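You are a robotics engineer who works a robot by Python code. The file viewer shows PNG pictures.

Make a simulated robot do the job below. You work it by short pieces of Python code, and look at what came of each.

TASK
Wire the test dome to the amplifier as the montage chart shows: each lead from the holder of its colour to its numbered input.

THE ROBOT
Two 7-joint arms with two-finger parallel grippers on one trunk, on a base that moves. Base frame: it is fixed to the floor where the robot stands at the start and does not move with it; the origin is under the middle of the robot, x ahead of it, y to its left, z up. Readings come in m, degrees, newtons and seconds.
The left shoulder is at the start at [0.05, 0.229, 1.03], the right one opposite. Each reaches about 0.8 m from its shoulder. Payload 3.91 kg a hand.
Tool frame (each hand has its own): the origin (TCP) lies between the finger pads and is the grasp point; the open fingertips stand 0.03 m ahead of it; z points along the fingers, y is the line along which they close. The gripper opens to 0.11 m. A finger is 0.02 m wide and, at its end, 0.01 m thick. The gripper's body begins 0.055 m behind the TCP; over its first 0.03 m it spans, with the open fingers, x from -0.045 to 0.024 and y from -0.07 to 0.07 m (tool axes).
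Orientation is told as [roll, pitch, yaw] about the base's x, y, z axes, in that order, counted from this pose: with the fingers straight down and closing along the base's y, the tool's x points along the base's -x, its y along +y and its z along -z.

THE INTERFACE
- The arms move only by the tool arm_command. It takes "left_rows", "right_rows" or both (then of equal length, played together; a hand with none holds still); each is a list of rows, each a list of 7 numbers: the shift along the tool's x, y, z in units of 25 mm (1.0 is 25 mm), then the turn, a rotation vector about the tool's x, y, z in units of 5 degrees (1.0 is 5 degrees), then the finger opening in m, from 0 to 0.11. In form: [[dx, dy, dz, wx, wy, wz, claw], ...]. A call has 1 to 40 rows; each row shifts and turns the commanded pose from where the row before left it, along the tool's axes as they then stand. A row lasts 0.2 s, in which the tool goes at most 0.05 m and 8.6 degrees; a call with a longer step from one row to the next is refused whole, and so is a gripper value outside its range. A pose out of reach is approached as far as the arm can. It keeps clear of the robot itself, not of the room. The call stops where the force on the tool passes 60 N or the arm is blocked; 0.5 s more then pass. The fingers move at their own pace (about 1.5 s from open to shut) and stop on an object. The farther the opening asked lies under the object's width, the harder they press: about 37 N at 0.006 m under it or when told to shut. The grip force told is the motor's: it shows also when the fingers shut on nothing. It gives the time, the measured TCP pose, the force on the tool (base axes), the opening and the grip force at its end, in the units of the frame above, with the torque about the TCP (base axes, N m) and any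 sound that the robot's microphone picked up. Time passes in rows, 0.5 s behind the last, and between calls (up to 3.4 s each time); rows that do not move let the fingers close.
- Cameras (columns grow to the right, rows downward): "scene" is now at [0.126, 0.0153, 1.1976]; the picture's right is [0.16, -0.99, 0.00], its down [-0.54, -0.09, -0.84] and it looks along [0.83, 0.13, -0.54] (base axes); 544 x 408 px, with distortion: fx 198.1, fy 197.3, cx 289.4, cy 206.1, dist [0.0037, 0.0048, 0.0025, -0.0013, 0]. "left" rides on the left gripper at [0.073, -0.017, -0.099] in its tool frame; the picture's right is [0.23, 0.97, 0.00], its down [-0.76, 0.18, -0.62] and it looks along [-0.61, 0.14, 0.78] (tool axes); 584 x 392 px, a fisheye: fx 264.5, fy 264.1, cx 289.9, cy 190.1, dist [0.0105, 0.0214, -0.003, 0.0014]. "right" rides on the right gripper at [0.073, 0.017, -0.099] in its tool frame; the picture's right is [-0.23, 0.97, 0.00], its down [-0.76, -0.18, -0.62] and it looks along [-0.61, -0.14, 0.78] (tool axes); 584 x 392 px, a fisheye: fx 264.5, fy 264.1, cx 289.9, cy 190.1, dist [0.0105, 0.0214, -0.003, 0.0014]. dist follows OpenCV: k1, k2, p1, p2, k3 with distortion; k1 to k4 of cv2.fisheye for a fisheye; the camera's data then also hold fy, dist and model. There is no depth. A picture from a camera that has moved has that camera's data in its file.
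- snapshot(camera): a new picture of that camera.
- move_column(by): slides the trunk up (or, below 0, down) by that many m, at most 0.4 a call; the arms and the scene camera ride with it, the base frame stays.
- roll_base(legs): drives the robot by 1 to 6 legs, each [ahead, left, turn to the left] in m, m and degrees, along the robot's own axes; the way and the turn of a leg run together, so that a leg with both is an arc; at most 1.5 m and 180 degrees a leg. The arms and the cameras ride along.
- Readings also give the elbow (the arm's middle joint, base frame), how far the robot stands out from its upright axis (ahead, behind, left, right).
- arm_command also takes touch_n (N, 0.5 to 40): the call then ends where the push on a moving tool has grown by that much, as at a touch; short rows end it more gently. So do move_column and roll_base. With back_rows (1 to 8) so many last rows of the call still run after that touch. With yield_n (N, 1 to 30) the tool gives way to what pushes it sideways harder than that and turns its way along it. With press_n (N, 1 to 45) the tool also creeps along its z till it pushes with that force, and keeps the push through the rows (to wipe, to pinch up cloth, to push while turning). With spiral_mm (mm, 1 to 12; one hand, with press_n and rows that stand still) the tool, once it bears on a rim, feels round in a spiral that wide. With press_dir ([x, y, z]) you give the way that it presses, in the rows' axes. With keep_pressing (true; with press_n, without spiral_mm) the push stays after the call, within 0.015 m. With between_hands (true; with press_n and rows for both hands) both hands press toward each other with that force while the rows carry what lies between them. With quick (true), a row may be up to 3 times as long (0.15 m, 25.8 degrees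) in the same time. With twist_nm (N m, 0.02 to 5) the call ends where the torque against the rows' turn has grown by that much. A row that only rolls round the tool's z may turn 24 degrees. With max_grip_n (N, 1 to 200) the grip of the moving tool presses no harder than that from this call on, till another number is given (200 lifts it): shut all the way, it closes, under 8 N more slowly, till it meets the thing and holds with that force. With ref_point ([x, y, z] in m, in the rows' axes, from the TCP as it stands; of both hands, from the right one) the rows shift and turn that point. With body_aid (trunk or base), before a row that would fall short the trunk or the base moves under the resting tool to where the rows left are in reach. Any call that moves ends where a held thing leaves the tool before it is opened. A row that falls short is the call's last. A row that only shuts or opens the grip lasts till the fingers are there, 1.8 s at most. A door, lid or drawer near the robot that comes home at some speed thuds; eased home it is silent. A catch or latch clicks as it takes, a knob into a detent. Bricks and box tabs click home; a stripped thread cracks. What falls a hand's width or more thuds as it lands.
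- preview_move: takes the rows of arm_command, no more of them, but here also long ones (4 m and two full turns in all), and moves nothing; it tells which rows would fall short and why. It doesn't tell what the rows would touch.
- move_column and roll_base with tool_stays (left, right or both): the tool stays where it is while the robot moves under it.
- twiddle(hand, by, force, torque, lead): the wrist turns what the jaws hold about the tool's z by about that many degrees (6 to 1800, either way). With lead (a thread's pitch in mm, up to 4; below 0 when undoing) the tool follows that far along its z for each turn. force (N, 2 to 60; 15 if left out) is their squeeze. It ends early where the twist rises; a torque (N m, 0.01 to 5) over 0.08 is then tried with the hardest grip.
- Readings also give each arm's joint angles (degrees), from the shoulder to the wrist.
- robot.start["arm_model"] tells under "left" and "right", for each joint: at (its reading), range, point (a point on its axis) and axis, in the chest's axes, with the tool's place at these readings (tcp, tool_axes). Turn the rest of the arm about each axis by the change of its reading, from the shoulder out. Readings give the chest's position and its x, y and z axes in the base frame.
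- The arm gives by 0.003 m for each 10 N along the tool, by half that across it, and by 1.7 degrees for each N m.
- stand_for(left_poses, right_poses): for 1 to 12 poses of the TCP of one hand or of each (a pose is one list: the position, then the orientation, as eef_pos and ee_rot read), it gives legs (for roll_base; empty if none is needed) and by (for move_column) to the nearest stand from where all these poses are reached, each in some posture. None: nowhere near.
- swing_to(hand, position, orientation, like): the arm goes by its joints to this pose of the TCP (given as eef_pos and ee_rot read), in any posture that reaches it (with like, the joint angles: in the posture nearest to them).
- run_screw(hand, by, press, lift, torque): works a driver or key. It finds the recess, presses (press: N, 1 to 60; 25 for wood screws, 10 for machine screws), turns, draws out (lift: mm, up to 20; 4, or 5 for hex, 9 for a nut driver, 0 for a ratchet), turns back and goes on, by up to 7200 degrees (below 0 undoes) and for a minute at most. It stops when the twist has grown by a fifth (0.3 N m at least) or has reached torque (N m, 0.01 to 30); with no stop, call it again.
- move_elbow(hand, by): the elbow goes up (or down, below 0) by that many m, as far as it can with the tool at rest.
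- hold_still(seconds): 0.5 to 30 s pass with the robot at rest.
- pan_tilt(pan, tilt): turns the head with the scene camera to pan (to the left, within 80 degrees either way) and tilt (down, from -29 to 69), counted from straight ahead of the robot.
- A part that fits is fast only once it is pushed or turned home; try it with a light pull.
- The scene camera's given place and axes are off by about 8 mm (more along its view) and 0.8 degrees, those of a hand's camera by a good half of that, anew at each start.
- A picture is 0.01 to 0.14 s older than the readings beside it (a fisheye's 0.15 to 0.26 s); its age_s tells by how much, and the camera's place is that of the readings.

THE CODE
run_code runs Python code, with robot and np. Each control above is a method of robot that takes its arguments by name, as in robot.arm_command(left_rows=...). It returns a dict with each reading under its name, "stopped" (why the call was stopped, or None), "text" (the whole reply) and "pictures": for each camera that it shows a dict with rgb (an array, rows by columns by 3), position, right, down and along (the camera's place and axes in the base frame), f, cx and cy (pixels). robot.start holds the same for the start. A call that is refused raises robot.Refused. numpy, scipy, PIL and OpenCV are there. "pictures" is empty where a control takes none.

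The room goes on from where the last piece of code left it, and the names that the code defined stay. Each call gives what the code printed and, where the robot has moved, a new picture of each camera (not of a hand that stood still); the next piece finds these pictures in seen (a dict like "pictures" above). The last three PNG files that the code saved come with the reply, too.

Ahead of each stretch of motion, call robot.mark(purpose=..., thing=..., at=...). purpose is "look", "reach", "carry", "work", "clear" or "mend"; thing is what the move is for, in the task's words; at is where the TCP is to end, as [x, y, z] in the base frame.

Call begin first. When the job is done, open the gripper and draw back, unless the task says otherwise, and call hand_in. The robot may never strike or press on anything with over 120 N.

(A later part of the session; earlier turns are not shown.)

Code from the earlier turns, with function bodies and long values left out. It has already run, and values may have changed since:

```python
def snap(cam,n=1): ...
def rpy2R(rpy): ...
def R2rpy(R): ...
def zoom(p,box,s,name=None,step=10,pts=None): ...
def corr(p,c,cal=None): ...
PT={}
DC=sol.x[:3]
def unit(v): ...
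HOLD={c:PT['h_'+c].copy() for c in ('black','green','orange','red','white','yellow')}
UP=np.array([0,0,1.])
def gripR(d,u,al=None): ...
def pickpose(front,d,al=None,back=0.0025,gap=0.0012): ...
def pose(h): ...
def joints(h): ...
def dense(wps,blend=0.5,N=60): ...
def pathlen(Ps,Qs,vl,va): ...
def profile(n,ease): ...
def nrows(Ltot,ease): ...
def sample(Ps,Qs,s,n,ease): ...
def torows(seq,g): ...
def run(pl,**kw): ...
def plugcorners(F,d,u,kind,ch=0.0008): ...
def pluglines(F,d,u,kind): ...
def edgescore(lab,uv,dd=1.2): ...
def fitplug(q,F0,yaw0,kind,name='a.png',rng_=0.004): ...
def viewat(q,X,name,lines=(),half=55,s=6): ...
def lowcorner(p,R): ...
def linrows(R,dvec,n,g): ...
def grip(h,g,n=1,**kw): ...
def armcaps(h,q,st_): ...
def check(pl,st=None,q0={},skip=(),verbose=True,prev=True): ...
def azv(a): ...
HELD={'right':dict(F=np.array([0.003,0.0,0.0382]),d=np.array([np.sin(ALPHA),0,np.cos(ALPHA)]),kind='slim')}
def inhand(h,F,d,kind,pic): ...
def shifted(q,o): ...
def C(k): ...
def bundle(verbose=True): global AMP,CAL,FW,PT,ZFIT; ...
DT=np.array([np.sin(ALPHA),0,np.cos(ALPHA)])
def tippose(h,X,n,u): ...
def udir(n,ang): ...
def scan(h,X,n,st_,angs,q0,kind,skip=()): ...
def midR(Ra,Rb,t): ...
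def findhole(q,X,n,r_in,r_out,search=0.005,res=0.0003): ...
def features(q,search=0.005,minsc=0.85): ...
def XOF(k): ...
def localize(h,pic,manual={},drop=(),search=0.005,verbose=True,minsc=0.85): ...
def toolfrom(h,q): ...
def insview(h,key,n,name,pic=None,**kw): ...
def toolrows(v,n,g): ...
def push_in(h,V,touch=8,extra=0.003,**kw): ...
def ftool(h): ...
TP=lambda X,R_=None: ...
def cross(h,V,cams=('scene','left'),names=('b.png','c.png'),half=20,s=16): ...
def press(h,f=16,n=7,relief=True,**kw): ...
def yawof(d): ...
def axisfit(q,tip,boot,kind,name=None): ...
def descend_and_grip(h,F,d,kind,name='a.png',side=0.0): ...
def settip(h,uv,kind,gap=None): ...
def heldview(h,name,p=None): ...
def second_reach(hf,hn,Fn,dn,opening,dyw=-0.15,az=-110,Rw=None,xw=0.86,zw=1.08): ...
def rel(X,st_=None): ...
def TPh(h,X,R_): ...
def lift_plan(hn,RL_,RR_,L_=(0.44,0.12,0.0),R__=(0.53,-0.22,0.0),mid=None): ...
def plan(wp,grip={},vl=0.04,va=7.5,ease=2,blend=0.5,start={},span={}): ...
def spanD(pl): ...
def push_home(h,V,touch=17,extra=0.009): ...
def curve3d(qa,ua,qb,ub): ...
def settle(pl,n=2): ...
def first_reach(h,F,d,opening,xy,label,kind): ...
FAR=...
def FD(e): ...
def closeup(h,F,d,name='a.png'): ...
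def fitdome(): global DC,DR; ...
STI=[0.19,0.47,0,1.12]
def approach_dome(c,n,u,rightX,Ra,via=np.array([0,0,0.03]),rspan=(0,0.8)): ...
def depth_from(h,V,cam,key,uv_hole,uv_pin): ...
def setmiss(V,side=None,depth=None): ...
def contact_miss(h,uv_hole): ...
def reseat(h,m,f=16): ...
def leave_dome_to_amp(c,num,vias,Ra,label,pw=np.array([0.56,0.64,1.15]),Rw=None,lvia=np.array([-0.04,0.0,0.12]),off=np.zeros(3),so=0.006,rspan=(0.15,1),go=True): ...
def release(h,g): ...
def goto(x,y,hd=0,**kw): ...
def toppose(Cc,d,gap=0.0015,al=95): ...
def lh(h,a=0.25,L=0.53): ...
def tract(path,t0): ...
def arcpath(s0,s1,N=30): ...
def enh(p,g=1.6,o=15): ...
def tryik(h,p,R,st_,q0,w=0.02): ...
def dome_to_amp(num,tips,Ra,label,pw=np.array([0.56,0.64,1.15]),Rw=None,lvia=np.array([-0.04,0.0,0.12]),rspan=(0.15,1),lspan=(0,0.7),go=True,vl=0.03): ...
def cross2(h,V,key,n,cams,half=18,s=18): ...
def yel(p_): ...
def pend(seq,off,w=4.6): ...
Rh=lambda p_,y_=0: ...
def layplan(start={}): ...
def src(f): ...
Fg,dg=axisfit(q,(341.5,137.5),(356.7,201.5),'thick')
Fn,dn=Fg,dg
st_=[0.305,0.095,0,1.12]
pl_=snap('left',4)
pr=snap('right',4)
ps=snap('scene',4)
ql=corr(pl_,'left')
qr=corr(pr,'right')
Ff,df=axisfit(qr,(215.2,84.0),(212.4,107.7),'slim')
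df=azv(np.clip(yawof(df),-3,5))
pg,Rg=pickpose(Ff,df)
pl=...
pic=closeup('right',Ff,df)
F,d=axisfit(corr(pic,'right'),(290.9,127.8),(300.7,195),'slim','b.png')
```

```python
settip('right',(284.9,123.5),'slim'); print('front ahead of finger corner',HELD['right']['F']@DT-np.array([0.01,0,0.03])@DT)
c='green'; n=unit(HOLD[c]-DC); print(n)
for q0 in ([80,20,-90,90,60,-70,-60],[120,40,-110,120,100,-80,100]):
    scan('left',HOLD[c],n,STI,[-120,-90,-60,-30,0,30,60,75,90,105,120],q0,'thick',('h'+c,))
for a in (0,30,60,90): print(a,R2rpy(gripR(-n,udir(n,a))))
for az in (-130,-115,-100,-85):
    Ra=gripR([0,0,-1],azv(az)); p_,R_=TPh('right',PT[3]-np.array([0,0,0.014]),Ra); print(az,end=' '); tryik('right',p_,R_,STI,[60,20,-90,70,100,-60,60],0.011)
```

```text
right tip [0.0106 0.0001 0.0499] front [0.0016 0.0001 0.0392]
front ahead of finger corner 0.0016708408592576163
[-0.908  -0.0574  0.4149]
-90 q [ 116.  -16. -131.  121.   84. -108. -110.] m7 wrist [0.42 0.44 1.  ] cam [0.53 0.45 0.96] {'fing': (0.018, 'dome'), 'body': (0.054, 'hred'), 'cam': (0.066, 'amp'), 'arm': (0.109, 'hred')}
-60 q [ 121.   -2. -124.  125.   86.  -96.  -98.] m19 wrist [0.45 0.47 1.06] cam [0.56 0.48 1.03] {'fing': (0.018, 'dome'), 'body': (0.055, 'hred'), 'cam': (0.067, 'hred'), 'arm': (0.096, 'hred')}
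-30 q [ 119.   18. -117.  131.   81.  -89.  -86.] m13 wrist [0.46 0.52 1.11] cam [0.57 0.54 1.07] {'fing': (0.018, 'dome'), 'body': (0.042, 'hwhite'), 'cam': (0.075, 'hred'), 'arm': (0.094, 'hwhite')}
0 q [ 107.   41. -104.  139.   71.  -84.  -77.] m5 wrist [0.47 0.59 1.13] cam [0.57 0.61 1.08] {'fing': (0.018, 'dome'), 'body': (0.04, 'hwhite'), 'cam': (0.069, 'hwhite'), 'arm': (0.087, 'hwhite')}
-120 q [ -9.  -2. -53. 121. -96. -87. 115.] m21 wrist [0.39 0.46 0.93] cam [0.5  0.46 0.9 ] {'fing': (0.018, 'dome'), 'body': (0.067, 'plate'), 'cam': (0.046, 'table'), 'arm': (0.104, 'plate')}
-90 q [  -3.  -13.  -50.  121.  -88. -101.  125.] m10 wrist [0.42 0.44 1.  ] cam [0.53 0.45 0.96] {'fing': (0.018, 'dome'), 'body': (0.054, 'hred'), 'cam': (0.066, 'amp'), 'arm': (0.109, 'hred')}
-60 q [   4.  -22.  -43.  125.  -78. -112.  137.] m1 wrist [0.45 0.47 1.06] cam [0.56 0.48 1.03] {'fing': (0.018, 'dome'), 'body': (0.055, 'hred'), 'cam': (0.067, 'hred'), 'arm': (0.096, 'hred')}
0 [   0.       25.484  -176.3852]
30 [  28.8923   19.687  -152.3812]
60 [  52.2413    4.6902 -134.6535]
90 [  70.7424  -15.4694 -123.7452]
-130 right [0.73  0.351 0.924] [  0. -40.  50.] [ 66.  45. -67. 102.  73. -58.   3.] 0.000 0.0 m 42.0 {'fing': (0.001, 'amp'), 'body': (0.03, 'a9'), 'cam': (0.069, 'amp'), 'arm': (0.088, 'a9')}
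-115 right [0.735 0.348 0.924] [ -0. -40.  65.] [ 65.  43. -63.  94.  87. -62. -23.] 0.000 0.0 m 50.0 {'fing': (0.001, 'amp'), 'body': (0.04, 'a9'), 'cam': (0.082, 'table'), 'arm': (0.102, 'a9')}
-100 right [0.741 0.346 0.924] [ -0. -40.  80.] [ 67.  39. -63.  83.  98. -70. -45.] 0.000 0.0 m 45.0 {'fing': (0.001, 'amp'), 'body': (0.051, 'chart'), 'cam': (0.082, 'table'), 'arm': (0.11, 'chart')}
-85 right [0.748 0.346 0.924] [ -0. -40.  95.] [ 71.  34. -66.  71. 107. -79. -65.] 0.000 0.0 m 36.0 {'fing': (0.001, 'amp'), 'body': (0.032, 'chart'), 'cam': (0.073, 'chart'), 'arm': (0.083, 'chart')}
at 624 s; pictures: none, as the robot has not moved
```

```python
for st_ in ([0.12,0.47,0,1.12],[0.10,0.44,0,1.12]):
    print(st_)
    scan('left',HOLD[c],n,st_,[-45,-30,0,20,35,50,65,80],[100,40,-100,120,70,-80,-80],'thick',('h'+c,))
    for az in (-115,-100):
        Ra=gripR([0,0,-1],azv(az)); p_,R_=TPh('right',PT[3]-np.array([0,0,0.014]),Ra); print(az,end=' '); tryik('right',p_,R_,st_,[60,20,-90,70,100,-60,0],0.011)
```

```text
[0.12, 0.47, 0, 1.12]
-45 q [ 116.   12. -121.  116.   78.  -92. -105.] m23 wrist [0.46 0.49 1.09] cam [0.57 0.51 1.05] {'fing': (0.018, 'dome'), 'body': (0.047, 'hwhite'), 'cam': (0.067, 'hred'), 'arm': (0.096, 'hred')}
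-30 q [ 113.   21. -115.  119.   76.  -89.  -99.] m25 wrist [0.46 0.52 1.11] cam [0.57 0.54 1.07] {'fing': (0.018, 'dome'), 'body': (0.042, 'hwhite'), 'cam': (0.075, 'hred'), 'arm': (0.094, 'hwhite')}
0 q [ 101.   41. -100.  125.   70.  -82.  -89.] m19 wrist [0.47 0.59 1.13] cam [0.57 0.61 1.08] {'fing': (0.018, 'dome'), 'body': (0.04, 'hwhite'), 'cam': (0.069, 'hwhite'), 'arm': (0.087, 'hwhite')}
20 q [ 88.  52. -88. 129.  65. -75. -83.] m15 wrist [0.46 0.64 1.12] cam [0.56 0.66 1.07] {'fing': (0.018, 'dome'), 'body': (0.041, 'hwhite'), 'cam': (0.073, 'hwhite'), 'arm': (0.09, 'hwhite')}
35 q [ 76.  59. -77. 132.  60. -67. -78.] m12 wrist [0.45 0.67 1.11] cam [0.55 0.69 1.05] {'fing': (0.018, 'dome'), 'body': (0.044, 'hwhite'), 'cam': (0.071, 'hblue'), 'arm': (0.096, 'hwhite')}
50 q [ 60.  64. -65. 135.  55. -57. -71.] m9 wrist [0.44 0.7  1.08] cam [0.54 0.72 1.02] {'fing': (0.018, 'dome'), 'body': (0.049, 'hwhite'), 'cam': (0.068, 'hblue'), 'arm': (0.095, 'hblue')}
65 q [ 42.  67. -53. 136.  47. -46. -61.] m8 wrist [0.43 0.72 1.05] cam [0.52 0.73 0.99] {'fing': (0.018, 'dome'), 'body': (0.054, 'hblue'), 'cam': (0.068, 'hblue'), 'arm': (0.096, 'hblue')}
80 q [ 25.  67. -44. 137.  34. -34. -47.] m7 wrist [0.41 0.73 1.02] cam [0.51 0.74 0.96] {'fing': (0.018, 'dome'), 'body': (0.054, 'hblue'), 'cam': (0.057, 'side'), 'arm': (0.102, 'hblue')}
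-115 right [0.735 0.348 0.924] [ -0. -40.  65.] [ 68.  33. -62.  72.  89. -65. -35.] 0.000 0.0 m 50.0 {'fing': (0.001, 'amp'), 'body': (0.04, 'a9'), 'cam': (0.082, 'table'), 'arm': (0.102, 'a9')}
-100 right [0.741 0.346 0.924] [ -0. -40.  80.] [ 72.  27. -62.  58.  99. -74. -57.] 0.000 0.0 m 41.0 {'fing': (0.001, 'amp'), 'body': (0.051, 'chart'), 'cam': (0.082, 'table'), 'arm': (0.11, 'chart')}
[0.1, 0.44, 0, 1.12]
-45 q [ 115.   18. -122.  116.   73.  -92. -110.] m23 wrist [0.46 0.49 1.09] cam [0.57 0.51 1.05] {'fing': (0.018, 'dome'), 'body': (0.047, 'hwhite'), 'cam': (0.067, 'hred'), 'arm': (0.096, 'hred')}
-30 q [ 111.   28. -115.  118.   72.  -89. -106.] m26 wrist [0.46 0.52 1.11] cam [0.57 0.54 1.07] {'fing': (0.018, 'dome'), 'body': (0.042, 'hwhite'), 'cam': (0.075, 'hred'), 'arm': (0.094, 'hwhite')}
0 q [ 99.  46. -98. 123.  69. -81. -97.] m21 wrist [0.47 0.59 1.13] cam [0.57 0.61 1.08] {'fing': (0.018, 'dome'), 'body': (0.04, 'hwhite'), 'cam': (0.069, 'hwhite'), 'arm': (0.087, 'hwhite')}
20 q [ 86.  56. -85. 126.  66. -73. -91.] m18 wrist [0.46 0.64 1.12] cam [0.56 0.66 1.07] {'fing': (0.018, 'dome'), 'body': (0.041, 'hwhite'), 'cam': (0.073, 'hwhite'), 'arm': (0.09, 'hwhite')}
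35 q [ 73.  62. -74. 128.  65. -64. -86.] m16 wrist [0.45 0.67 1.11] cam [0.55 0.69 1.05] {'fing': (0.018, 'dome'), 'body': (0.044, 'hwhite'), 'cam': (0.071, 'hblue'), 'arm': (0.096, 'hwhite')}
50 q [ 57.  67. -62. 130.  62. -53. -80.] m14 wrist [0.44 0.7  1.08] cam [0.54 0.72 1.02] {'fing': (0.018, 'dome'), 'body': (0.049, 'hwhite'), 'cam': (0.068, 'hblue'), 'arm': (0.095, 'hblue')}
65 q [ 43.  71. -52. 131.  56. -40. -70.] m13 wrist [0.43 0.72 1.05] cam [0.52 0.73 0.99] {'fing': (0.018, 'dome'), 'body': (0.054, 'hblue'), 'cam': (0.068, 'hblue'), 'arm': (0.096, 'hblue')}
80 q [ 28.  72. -45. 132.  43. -27. -53.] m12 wrist [0.41 0.73 1.02] cam [0.51 0.74 0.96] {'fing': (0.018, 'dome'), 'body': (0.054, 'hblue'), 'cam': (0.057, 'side'), 'arm': (0.102, 'hblue')}
-115 right [0.735 0.348 0.924] [ -0. -40.  65.] [ 70.  26. -62.  65.  88. -65. -36.] 0.000 0.0 m 49.0 {'fing': (0.001, 'amp'), 'body': (0.04, 'a9'), 'cam': (0.082, 'table'), 'arm': (0.102, 'a9')}
-100 right [0.741 0.346 0.924] [ -0. -40.  80.] [ 73.  20. -60.  48.  96. -75. -59.] 0.000 0.0 m 40.0 {'fing': (0.001, 'amp'), 'body': (0.051, 'chart'), 'cam': (0.082, 'table'), 'arm': (0.11, 'chart')}
at 624 s; pictures: none, as the robot has not moved
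```

```python
STG=[0.11,0.47,0,1.12]
u=udir(n,25); Ri=gripR(-n,u); Ra=gripR([0,0,-1],azv(-105))
Fn=Fn+np.array([0.0005,0.0005,0])
pl,pn=second_reach('right','left',Fn,dn,0.0225,dyw=-0.17,az=-105,xw=0.84,zw=1.09)
check(pl)
print(np.round([np.linalg.norm(a[0]+a[1]@HELD['right']['F']-Fn) for a in pl['seq']['right']],2))
```

```text
right rows 23 marg 26 err 0.000 q [ 88.  55. -66.  83. 114. -83. -43.] {'fing': (0.01, 'table', 0), 'body': (0.038, 'table', 0), 'cam': (0.137, 'table', 0), 'arm': (0.083, 'table', 0)}
left rows 23 marg 9 err 0.000 q [ 78.  -2. -92.  69. 127. -99.  75.] {'fing': (0.029, 'table', 22), 'body': (0.057, 'table', 22), 'cam': (0.156, 'table', 22), 'arm': (0.096, 'a9', 22)}
arm-arm 0.103 at 21
preview: every row is in reach
[0.51 0.5  0.5  0.49 0.48 0.47 0.46 0.45 0.44 0.43 0.42 0.42 0.41 0.4  0.39 0.39 0.38 0.37 0.37 0.36 0.36 0.36 0.36 0.35]
at 624 s; pictures: scene
```

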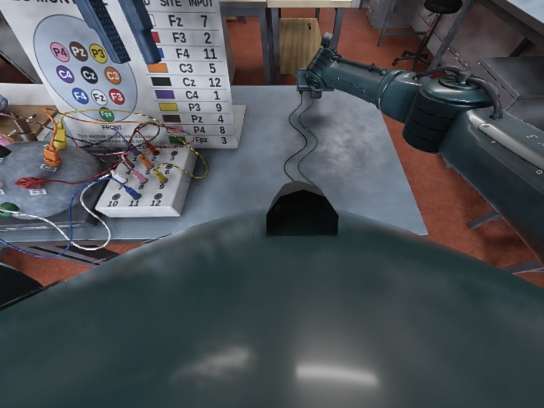

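```python
robot.mark(purpose="reach",thing="green lead's thick electrode",at=pn.round(3).tolist())
r=run(settle(pl,1))
print(r.get('left_elbow_pos') if hasattr(r,'get') else '', [k for k in r.keys() if 'elbow' in k])
pic=closeup('left',Fn,dn)
```

```text
t=629.4 stopped=None base=[0.3056, 0.0937, 0.6] chest=[0.3035, 0.0928, 1.1123]
 left pos=[0.6255, 0.0153, 0.9082] rot=[0.2, 50.0, 1.9] F=[-0.6, 0.3, 0.5] M=[-0.02, 0.02, 0.01] w=0.0227 g=0.1 q=[91, -3, -107, 70, 144, -92, 67]
 right pos=[0.8399, -0.1397, 1.0904] rot=[0.0, -40.2, 74.9] F=[-0.1, 0.0, 0.1] M=[0.02, 0.02, 0.01] w=0.0107 g=36.6 q=[87, 53, -62, 82, 112, -86, -41]
  >left joints allow a turn about the tool's z of: [250.0, -110.0]
  >right joints allow a turn about the tool's z of: [220.0, -130.0]
None ['left_elbow', 'right_elbow']
at 629 s; pictures: scene, right, left, a.png
```

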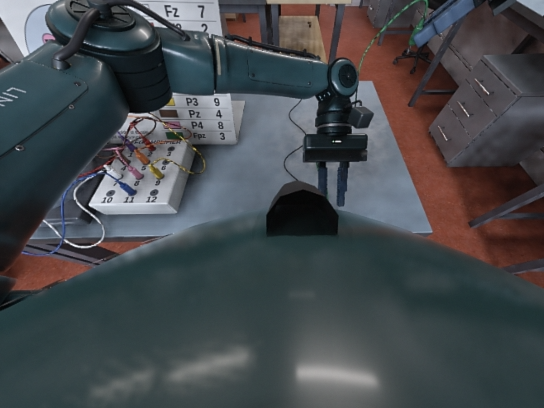

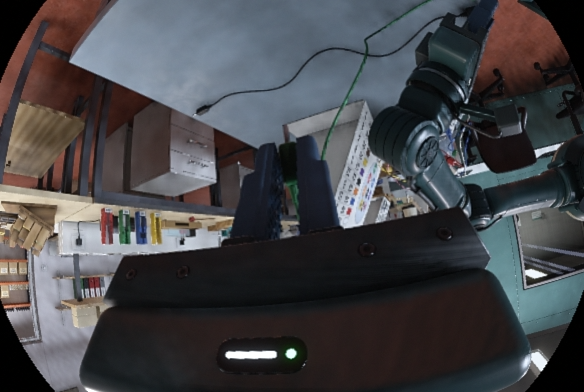

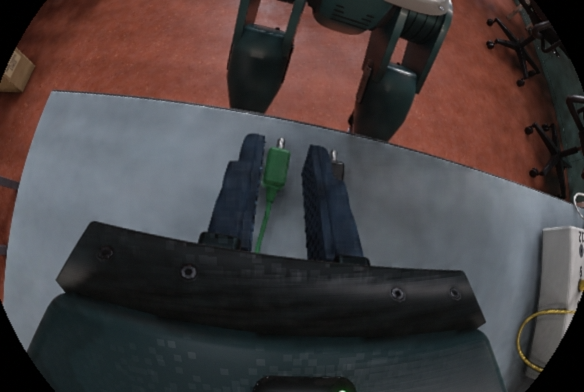

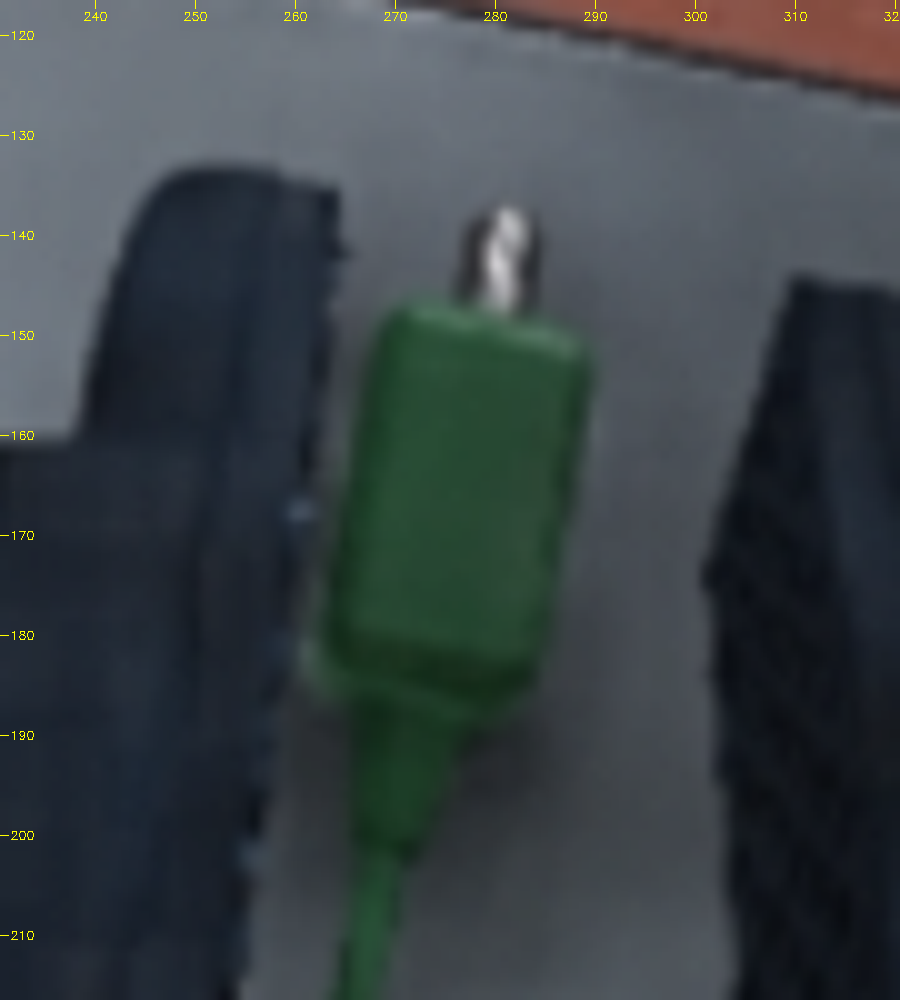

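```python
print(r['left_elbow'])
F,d=axisfit(corr(pic,'left'),(281.6,136.8),(269.0,201.8),'thick','b.png')
descend_and_grip('left',F+d*-0.0005,d,'thick')
```

```text
[0.658, 0.2884, 1.1116]
plug front [0.5878 0.0137 0.857 ] yaw 179.6 len 0.0457
box (220, 111, 330, 221) s 6
t=632.7 stopped=None base=[0.3056, 0.0936, 0.6] chest=[0.3034, 0.0928, 1.1123]
 left pos=[0.6219, 0.0149, 0.8773] rot=[0.2, 49.6, 0.0] F=[0.9, 0.4, -0.1] M=[-0.01, -0.02, -0.03] w=0.0227 g=0.0 q=[87, -5, -109, 68, 141, -92, 65]
 right pos=[0.8399, -0.1396, 1.0904] rot=[0.1, -40.0, 74.9] F=[0.5, 0.1, -0.1] M=[0.0, 0.04, 0.02] w=0.0107 g=36.5 q=[87, 53, -62, 82, 112, -86, -41]
  >left joints allow a turn about the tool's z of: [250.0, -120.0]
  >a touch in row 10; it went on from row 15
low corner z 0.8504
t=633.7 stopped=None base=[0.3056, 0.0936, 0.6] chest=[0.3034, 0.0928, 1.1123]
 left pos=[0.6218, 0.0149, 0.8775] rot=[0.2, 49.6, -0.2] F=[0.1, -0.9, -0.6] M=[0.01, 0.01, -0.01] w=0.0137 g=37.2 q=[87, -5, -109, 68, 141, -92, 65]
 right pos=[0.8398, -0.1395, 1.0904] rot=[0.1, -40.0, 74.9] F=[-0.3, 0.1, 0.3] M=[0.01, -0.01, -0.01] w=0.0107 g=37.2 q=[87, 53, -62, 82, 112, -86, -41]
  >left joints allow a turn about the tool's z of: [250.0, -120.0]
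left tip [0.0099 0.0001 0.0466] front [0.0035 0.0001 0.039 ]
at 634 s; pictures: scene, left, b.png, a.png
```

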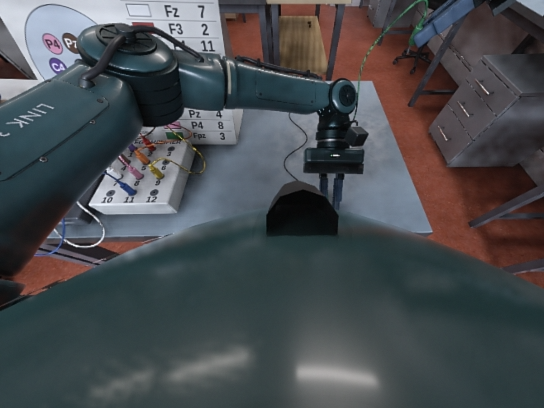

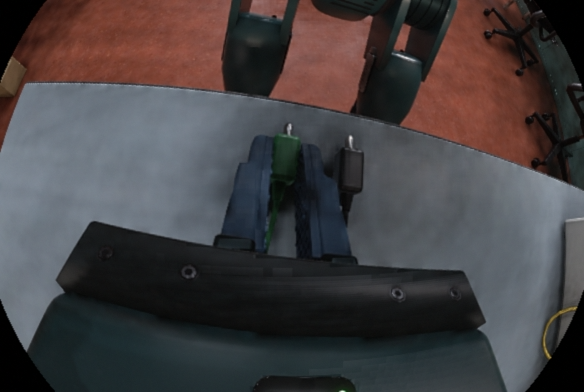

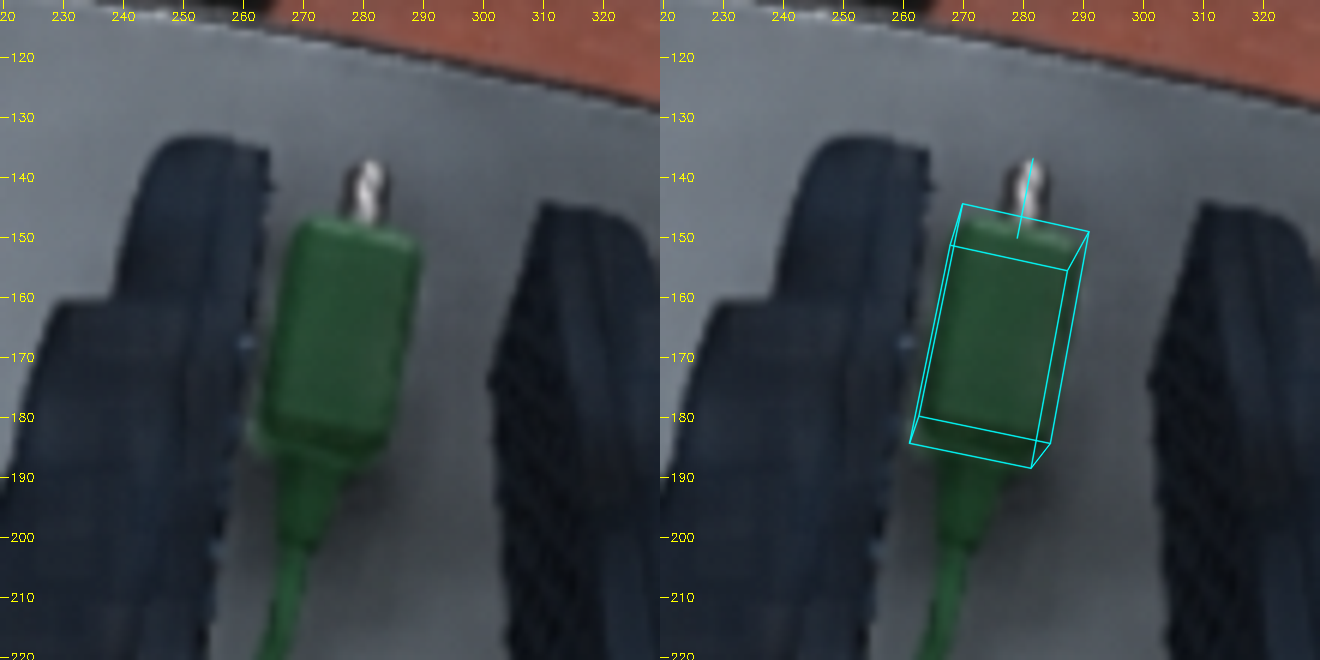

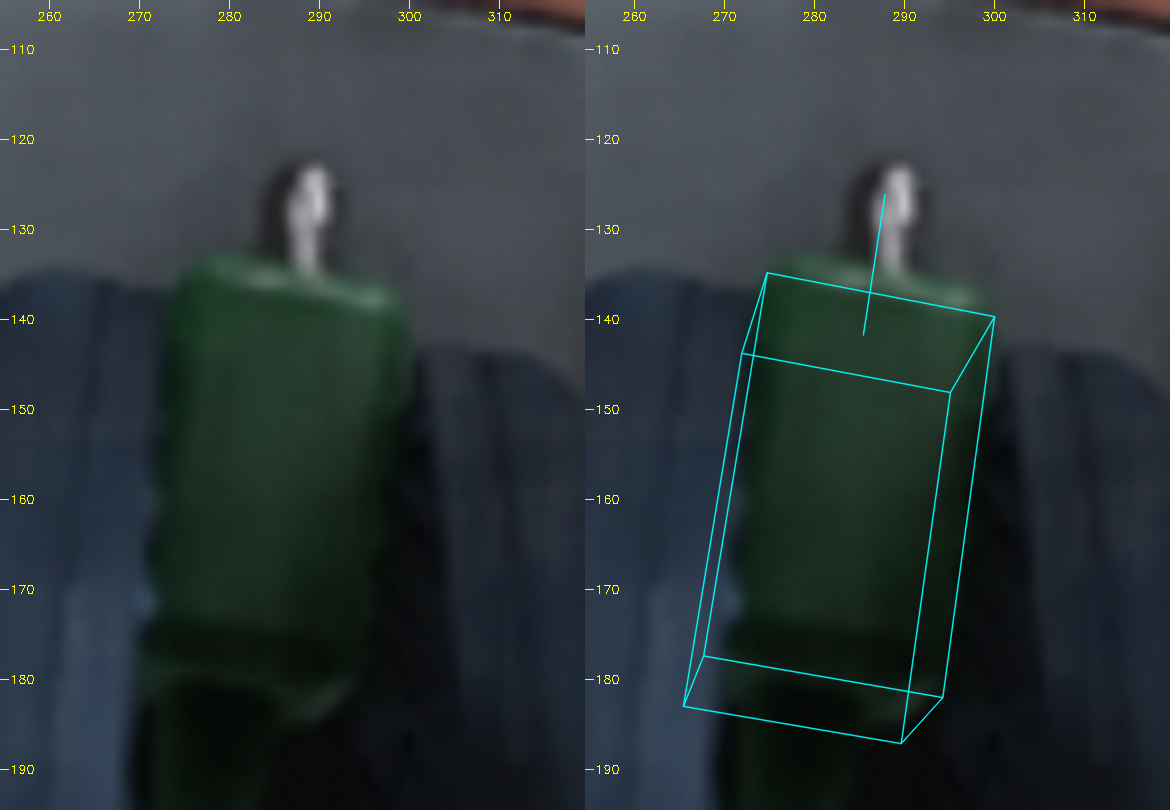

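```python
settip('left',(288.6,122.3),'thick')
print(R2rpy(Ri))
pl=lift_plan('left',Ri,Ra,L_=(0.45,0.11,0.0),R__=(0.51,-0.20,0.0)); E=check(pl); spanD(pl)
print(pl['seq']['left'][-1][0],pl['seq']['right'][-1][0])
```

```text
left tip [0.0115 0.0002 0.0485] front [0.0051 0.0002 0.0408]
[  24.3937   21.405  -156.0367]
turn [-102.7919  -37.3274  131.5339]
left rows 29 marg 4 err 0.000 q [119.  47. -82. 118.  98. -83. -86.] {'fing': (0.01, 'table', 0), 'body': (0.038, 'table', 0), 'cam': (0.137, 'table', 0), 'arm': (0.084, 'table', 0)}
right rows 29 marg 28 err 0.000 q [101.  54. -70.  85. 120. -87. -35.] {'fing': (0.212, 'table', 0), 'body': (0.268, 'table', 0), 'cam': (0.256, 'table', 0), 'arm': (0.237, 'table', 0)}
arm-arm 0.074 at 5
preview: every row is in reach
plug distance [0.36 0.35 0.34 0.32 0.31 0.31 0.31 0.3  0.3  0.3  0.3  0.3  0.3  0.3  0.3  0.3  0.3  0.3  0.31 0.31 0.31 0.31 0.31 0.31 0.31 0.31 0.31 0.32 0.32 0.32]
[0.7198 0.2139 1.1491] [ 0.8088 -0.1264  1.1574]
at 634 s; pictures: scene
```

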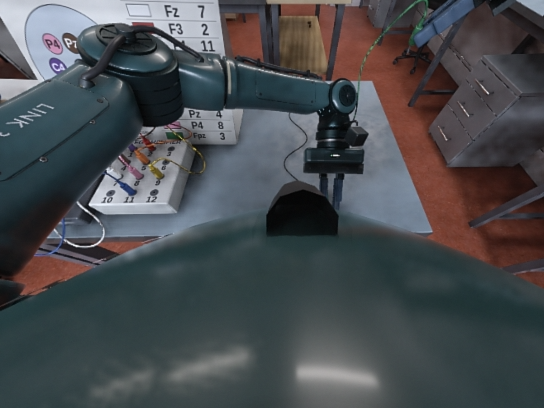

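```python
p,R=pose('left'); print(R2rpy(midR(R,Ri,0.45)))
for m in ([25,25,-70],[35,25,-70],[15,10,-70],[30,5,-70]):
    pl=lift_plan('left',Ri,Ra,L_=(0.45,0.11,0.0),R__=(0.51,-0.20,0.0),mid=rpy2R(m)); print(m); check(pl,prev=False)
```

```text
[ -2.1149  28.589  -75.9677]
turn [-102.7919  -37.3274  131.5339]
[25, 25, -70]
left rows 29 marg 5 err 0.000 q [119.  47. -82. 118.  98. -83. -86.] {'fing': (0.01, 'table', 0), 'body': (0.039, 'table', 0), 'cam': (0.138, 'table', 0), 'arm': (0.084, 'table', 0)}
right rows 29 marg 28 err 0.000 q [101.  54. -70.  85. 120. -87. -35.] {'fing': (0.212, 'table', 0), 'body': (0.268, 'table', 0), 'cam': (0.256, 'table', 0), 'arm': (0.237, 'table', 0)}
arm-arm 0.070 at 7
turn [-102.7919  -37.3274  131.5339]
[35, 25, -70]
left rows 30 marg 4 err 0.000 q [120.  47. -84. 118.  99. -82. -86.] {'fing': (0.01, 'table', 0), 'body': (0.038, 'table', 0), 'cam': (0.137, 'table', 0), 'arm': (0.084, 'table', 0)}
right rows 30 marg 28 err 0.000 q [101.  54. -70.  85. 120. -87. -35.] {'fing': (0.212, 'table', 0), 'body': (0.268, 'table', 0), 'cam': (0.256, 'table', 0), 'arm': (0.237, 'table', 0)}
arm-arm 0.064 at 8
turn [-102.7919  -37.3274  131.5339]
[15, 10, -70]
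left rows 29 marg 11 err 0.000 q [120.  47. -83. 118.  98. -83. -86.] {'fing': (0.01, 'table', 0), 'body': (0.039, 'table', 0), 'cam': (0.138, 'table', 0), 'arm': (0.084, 'table', 0)}
right rows 29 marg 28 err 0.000 q [101.  54. -70.  85. 120. -87. -35.] {'fing': (0.212, 'table', 0), 'body': (0.268, 'table', 0), 'cam': (0.256, 'table', 0), 'arm': (0.237, 'table', 0)}
arm-arm 0.080 at 3
turn [-102.7919  -37.3274  131.5339]
[30, 5, -70]
left rows 30 marg 11 err 0.000 q [119.  47. -82. 118.  98. -83. -86.] {'fing': (0.01, 'table', 0), 'body': (0.039, 'table', 0), 'cam': (0.138, 'table', 0), 'arm': (0.084, 'table', 0)}
right rows 30 marg 28 err 0.000 q [101.  54. -70.  85. 120. -87. -35.] {'fing': (0.212, 'table', 0), 'body': (0.268, 'table', 0), 'cam': (0.256, 'table', 0), 'arm': (0.237, 'table', 0)}
arm-arm 0.079 at 3
at 634 s; pictures: none, as the robot has not moved
```

```python
pl=lift_plan('left',Ri,Ra,L_=(0.45,0.11,0.0),R__=(0.51,-0.20,0.0),mid=rpy2R([15,10,-70])); check(pl)
robot.mark(purpose="carry",thing="green lead to the dome and amplifier",at=pl['seq']['left'][-1][0].round(3).tolist())
r=run(pl)
```

```text
turn [-102.7919  -37.3274  131.5339]
left rows 29 marg 11 err 0.000 q [120.  47. -83. 118.  98. -83. -86.] {'fing': (0.01, 'table', 0), 'body': (0.039, 'table', 0), 'cam': (0.138, 'table', 0), 'arm': (0.084, 'table', 0)}
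right rows 29 marg 28 err 0.000 q [101.  54. -70.  85. 120. -87. -35.] {'fing': (0.212, 'table', 0), 'body': (0.268, 'table', 0), 'cam': (0.256, 'table', 0), 'arm': (0.237, 'table', 0)}
arm-arm 0.080 at 3
preview: every row is in reach
t=640.0 stopped=None base=[0.3056, 0.0936, 0.6] chest=[0.304, 0.0934, 1.1247]
 left pos=[0.721, 0.2164, 1.1499] rot=[24.4, 21.3, -156.0] F=[0.8, 0.4, -0.6] M=[-0.01, 0.01, -0.01] w=0.0137 g=36.8 q=[116, 48, -81, 120, 96, -83, -86]
 right pos=[0.8079, -0.1251, 1.1568] rot=[0.1, -40.0, 74.9] F=[0.1, -0.3, -0.4] M=[-0.02, 0.02, 0.02] w=0.0107 g=36.4 q=[92, 53, -59, 87, 114, -90, -33]
  >left joints allow a turn about the tool's z of: [80.0, -260.0]
  >right joints allow a turn about the tool's z of: [210.0, -140.0]
at 640 s; pictures: scene, right, left
```

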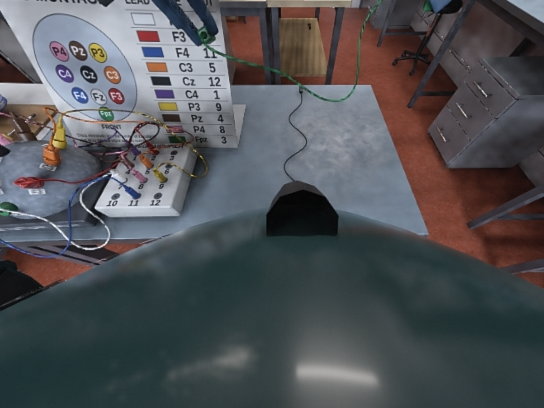

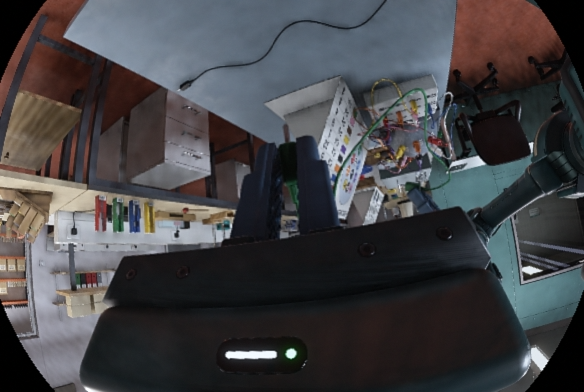

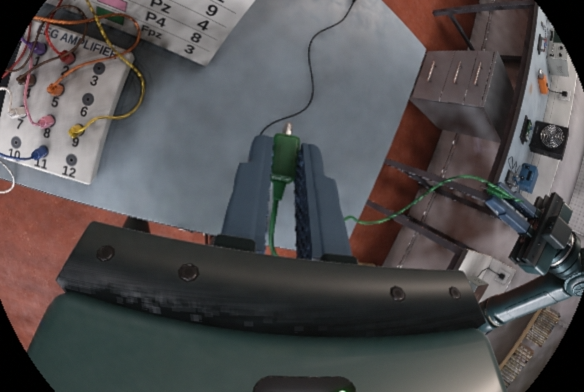

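```python
robot.mark(purpose="carry",thing="green lead to the dome and amplifier",at=[0.525,0.59,1.15])
r=goto(*STG[:3])
ps=snap('scene',4); pl_=snap('left',4); pr=snap('right',4)
ql,_,_=localize('left',pl_); qr,_,_=localize('right',pr); qs,_,_=localize('scene',ps)
zoom(enh(ps,1.2,0),(160,40,360,200),6,'a.png'); zoom(enh(pl_,1.3,0),(160,0,460,220),4,'b.png'); zoom(enh(pr,1.3,0),(200,0,460,160),5,'c.png')
```

```text
t=644.1 stopped=None base=[0.1113, 0.4582, -0.2] chest=[0.1126, 0.4597, 1.1243]
 left pos=[0.532, 0.5745, 1.1491] rot=[24.4, 21.2, -157.0] F=[-0.5, 0.1, -0.6] M=[0.02, -0.02, 0.01] w=0.0137 g=36.6 q=[116, 48, -81, 120, 96, -83, -85]
 right pos=[0.6151, 0.2334, 1.1567] rot=[0.0, -40.0, 73.9] F=[-0.4, -0.8, -0.2] M=[-0.01, 0.0, 0.0] w=0.0107 g=36.7 q=[92, 53, -59, 87, 114, -90, -33]
left off mm [0.3 0.  0.2] [-0.02 -0.03  0.08] {3: [0.1, -0.6], 6: [-0.4, 0.3], 12: [0.4, 0.1]}
right off mm [-0.3 -1.  -0.8] [-0.21  0.04 -0.  ] {3: [-0.0, 0.0], 10: [-0.0, -0.0], 12: [0.0, -0.3]}
scene off mm [-0.2  0.  -0. ] [-0.    0.02 -0.  ] {3: [0.2, 0.1], 6: [-0.1, -0.1], 10: [0.0, 0.1], 12: [0.1, -0.0], 'h_green': [-0.1, -0.0]}
at 644 s; pictures: scene, right, left, a.png, b.png, c.png
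```

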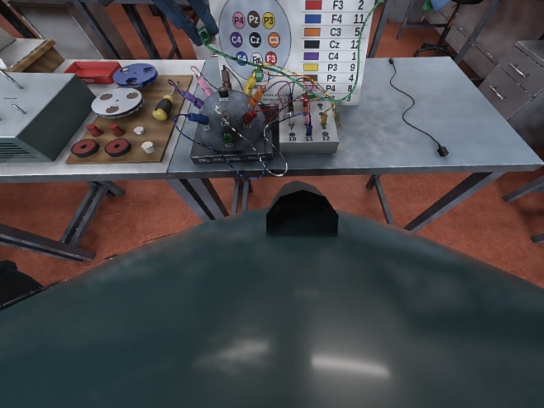

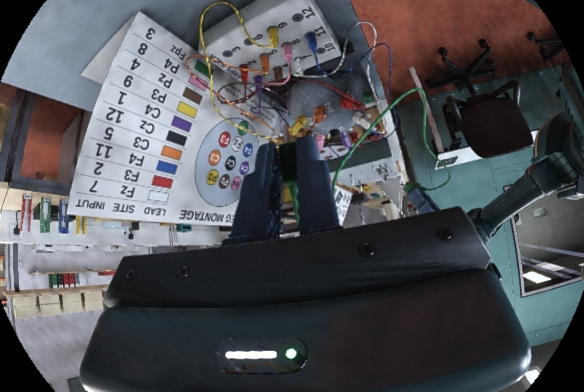

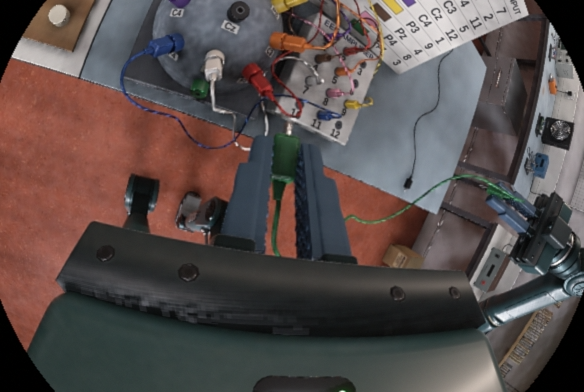

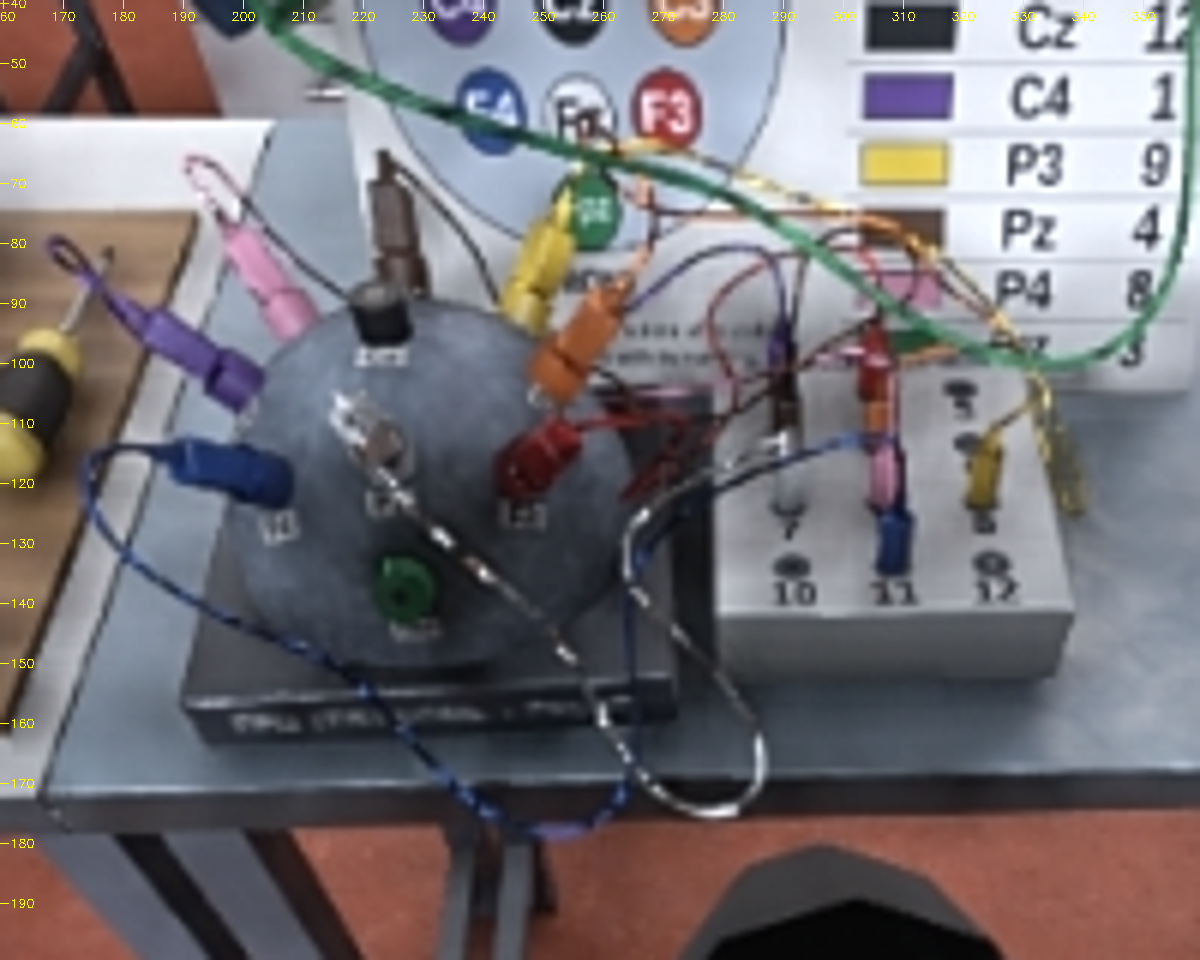

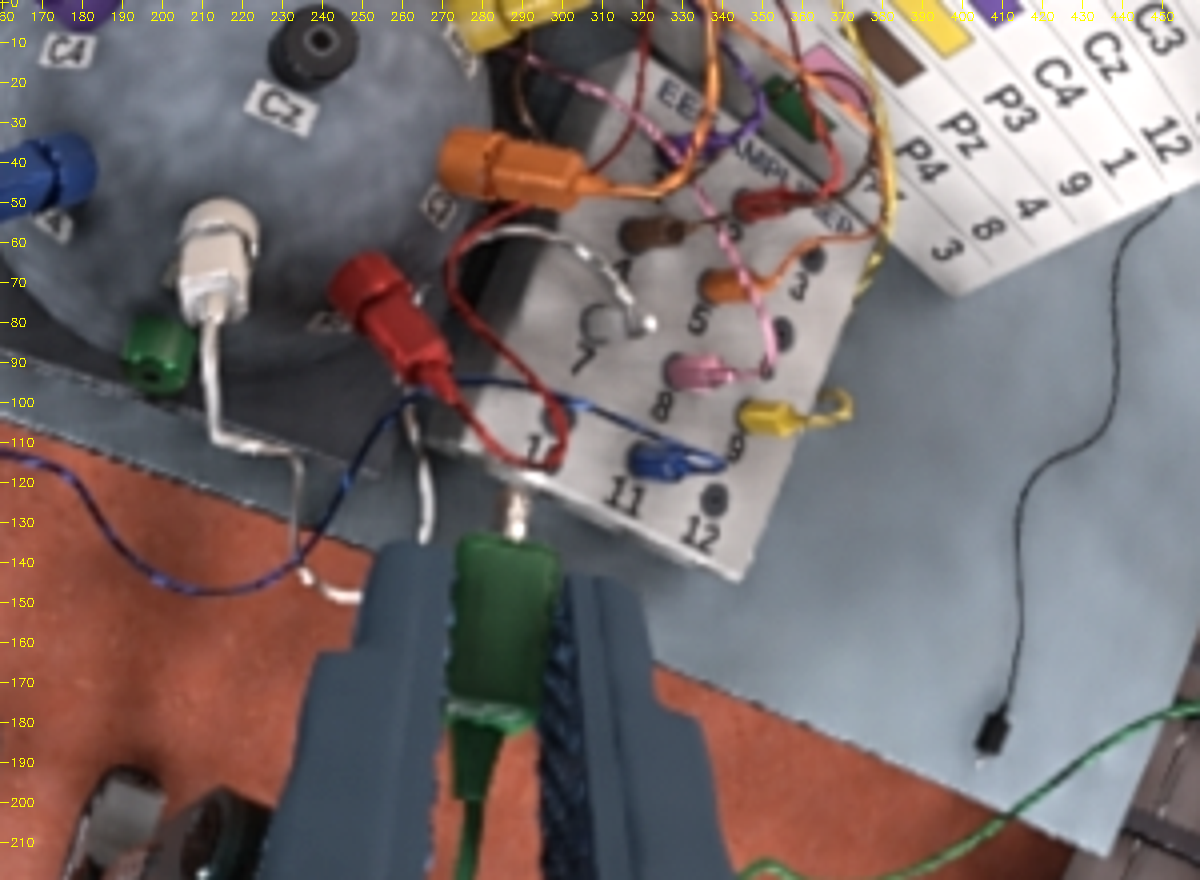

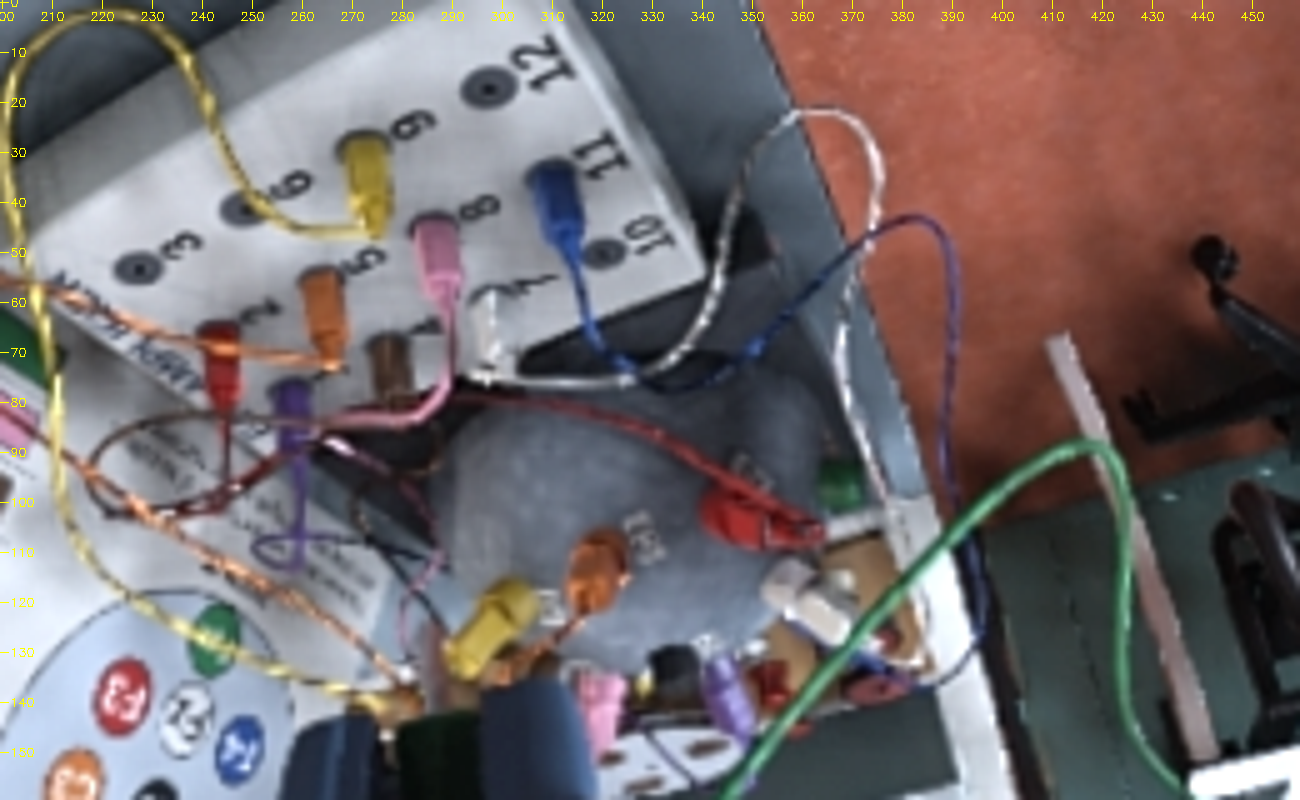

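```python
Cw=curve3d(ql,[(212,80),(212,95),(213,109),(222,111),(233,113),(233,130),(235,142),(245,149)],qs,[(216,108),(220,116),(226,123),(234,130),(245,138),(253,147),(259,157),(263,167),(270,174),(280,176)]); print('white');print(Cw.round(3))
Cb=curve3d(ql,[(122,85),(135,103),(160,113),(178,119),(187,135),(198,145),(215,148),(232,143)],qs,[(187,116),(176,115),(173,122),(180,132),(196,142),(214,150),(225,160),(234,170),(243,176),(255,178),(263,173),(265,160)]); print('blue');print(Cb.round(3))
Co=curve3d(qr,[(265,72),(243,69),(228,65),(215,59),(200,55)],ql,[(350,70),(358,63),(363,59),(372,58),(379,57)]); print('orange');print(Co.round(3))
Cy=curve3d(qr,[(272,46),(258,45),(248,37),(241,22),(236,8),(224,2),(208,7),(201,20),(203,42),(208,60),(211,85),(214,105)],qs,[(325,112),(332,105),(335,113),(337,122),(339,125),(340,120),(337,112),(333,103),(325,91),(313,79),(296,73)]); print('yellow');print(Cy.round(3))
for a in (10,25,40):
    uu=udir(n,a); p_,R_=tippose('left',HOLD[c]-n*0.01,n,uu)
    print(a,'W',((Cw[:5,:3]-p_)@R_).round(3).tolist(),'\n   B',((Cb[:6,:3]-p_)@R_).round(3).tolist())
```

```text
white
[[0.59  0.594 0.95  0.   ]
 [0.573 0.589 0.967 0.   ]
 [0.56  0.584 0.978 0.   ]
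 [0.563 0.568 0.951 0.   ]
 [0.568 0.543 0.907 0.   ]
 [0.546 0.515 0.844 0.   ]
 [0.533 0.524 0.903 0.   ]
 [0.526 0.485 0.849 0.   ]]
blue
[[0.549 0.679 0.975 0.   ]
 [0.537 0.661 0.961 0.   ]
 [0.535 0.633 0.936 0.   ]
 [0.534 0.607 0.903 0.   ]
 [0.517 0.586 0.885 0.   ]
 [0.508 0.564 0.87  0.001]
 [0.511 0.536 0.86  0.001]
 [0.528 0.517 0.872 0.   ]]
orange
[[0.706 0.411 0.926 0.   ]
 [0.734 0.394 0.916 0.   ]
 [0.75  0.377 0.909 0.   ]
 [0.763 0.361 0.9   0.   ]
 [0.778 0.343 0.894 0.   ]]
yellow
[[0.667 0.362 0.931 0.   ]
 [0.68  0.348 0.932 0.   ]
 [0.688 0.337 0.921 0.   ]
 [0.693 0.33  0.893 0.   ]
 [0.693 0.319 0.871 0.   ]
 [0.707 0.311 0.855 0.001]
 [0.736 0.31  0.842 0.   ]
 [0.753 0.316 0.854 0.   ]
 [0.759 0.329 0.889 0.   ]
 [0.765 0.348 0.909 0.   ]
 [0.785 0.378 0.93  0.   ]
 [0.814 0.419 0.936 0.   ]]
10 W [[0.032, 0.012, 0.025], [0.024, 0.016, 0.003], [0.015, 0.021, -0.012], [0.003, 0.033, 0.015], [-0.015, 0.051, 0.058]] 
   B [[0.022, -0.074, -0.022], [0.002, -0.06, -0.014], [-0.015, -0.036, 0.01], [-0.035, -0.016, 0.041], [-0.061, -0.001, 0.052], [-0.08, 0.018, 0.063]]
25 W [[0.029, 0.02, 0.027], [0.019, 0.026, 0.006], [0.01, 0.031, -0.008], [-0.004, 0.036, 0.02], [-0.025, 0.043, 0.066]] 
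   B [[0.036, -0.057, -0.033], [0.013, -0.049, -0.023], [-0.008, -0.033, 0.004], [-0.031, -0.024, 0.038], [-0.06, -0.016, 0.051], [-0.082, -0.004, 0.065]]
40 W [[0.024, 0.026, 0.031], [0.013, 0.034, 0.011], [0.003, 0.039, -0.002], [-0.011, 0.036, 0.026], [-0.032, 0.031, 0.072]] 
   B [[0.045, -0.037, -0.041], [0.022, -0.036, -0.03], [-0.002, -0.029, -0.001], [-0.025, -0.03, 0.033], [-0.055, -0.03, 0.047], [-0.079, -0.025, 0.062]]
at 644 s; pictures: none, as the robot has not moved
```

```python
Ra=gripR([0,0,-1],azv(-116)); zt=Ri[:,2]
wl=[tippose('left',HOLD[c]+n*0.025-zt*0.085,n,u),tippose('left',HOLD[c]+n*0.014-zt*0.015,n,u),tippose('left',HOLD[c]+n*0.008,n,u)]
pl=plan({'left':wl,'right':[TPh('right',[0.63,0.33,1.09],Ra)]},vl=0.026,span={'right':(0,0.8)})
check(pl,skip=('hgreen',),prev=True); spanD(pl)
robot.mark(purpose="carry",thing="green lead's electrode to holder Fpz",at=wl[-1][0].round(3).tolist())
r=run(settle(pl))
V=insview('left','h_'+c,n,'a.png',minsc=0.75)
cross2('left',V,'h_'+c,n,('scene','right'))
```

```text
left rows 11 marg 3 err 0.000 q [ 86.  58. -85. 133.  64. -72. -81.] {'fing': (0.036, 'dome', 10), 'body': (0.059, 'hwhite', 10), 'cam': (0.088, 'hblue', 10), 'arm': (0.108, 'hwhite', 10)}
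right rows 11 marg 29 err 0.000 q [ 96.  49. -69.  97. 107. -76. -14.] {'fing': (0.184, 'a9', 8), 'body': (0.261, 'a9', 8), 'cam': (0.288, 'amp', 8), 'arm': (0.301, 'table', 8)}
arm-arm 0.239 at 10
preview: every row is in reach
plug distance [0.32 0.32 0.32 0.32 0.33 0.34 0.34 0.34 0.33 0.33 0.33 0.33]
t=646.8 stopped=None base=[0.1112, 0.4584, -0.2] chest=[0.1141, 0.4599, 1.1241]
 left pos=[0.5308, 0.606, 0.9636] rot=[24.6, 21.4, -155.9] F=[-0.3, 0.3, 0.1] M=[-0.01, -0.03, -0.03] w=0.0137 g=37.6 q=[94, 58, -94, 133, 65, -67, -79]
 right pos=[0.6194, 0.3097, 1.1328] rot=[0.1, -39.9, 63.8] F=[-0.4, -0.9, 0.1] M=[-0.01, 0.01, 0.0] w=0.0107 g=37.2 q=[90, 48, -62, 97, 103, -79, -12]
  >left joints allow a turn about the tool's z of: [100.0, -260.0]
  >right joints allow a turn about the tool's z of: [190.0, -160.0]
left off mm [ 0.9 -0.9  0.2] [ 0.02 -0.02  0.13] {3: [0.0, -0.7], 6: [-0.2, 0.4], 'h_green': [0.2, 0.0]}
box (249, 75, 329, 155) s 8
standoff 0.0083 miss side -0.2 depth 0.6 tilt 0.1
scene off mm [-0.  -0.1 -0.1] [-0.01  0.02 -0.02] {6: [0.1, 0.0], 10: [0.1, 0.0], 12: [-0.1, -0.0]}
box (207, 122, 243, 158) s 18
right off mm [-0.3 -0.9 -0.7] [-0.15  0.08 -0.04] {3: [-0.1, -0.2], 10: [0.0, -0.0]}
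box (385, 57, 421, 93) s 18
at 647 s; pictures: scene, right, left, a.png, b.png, c.png
```

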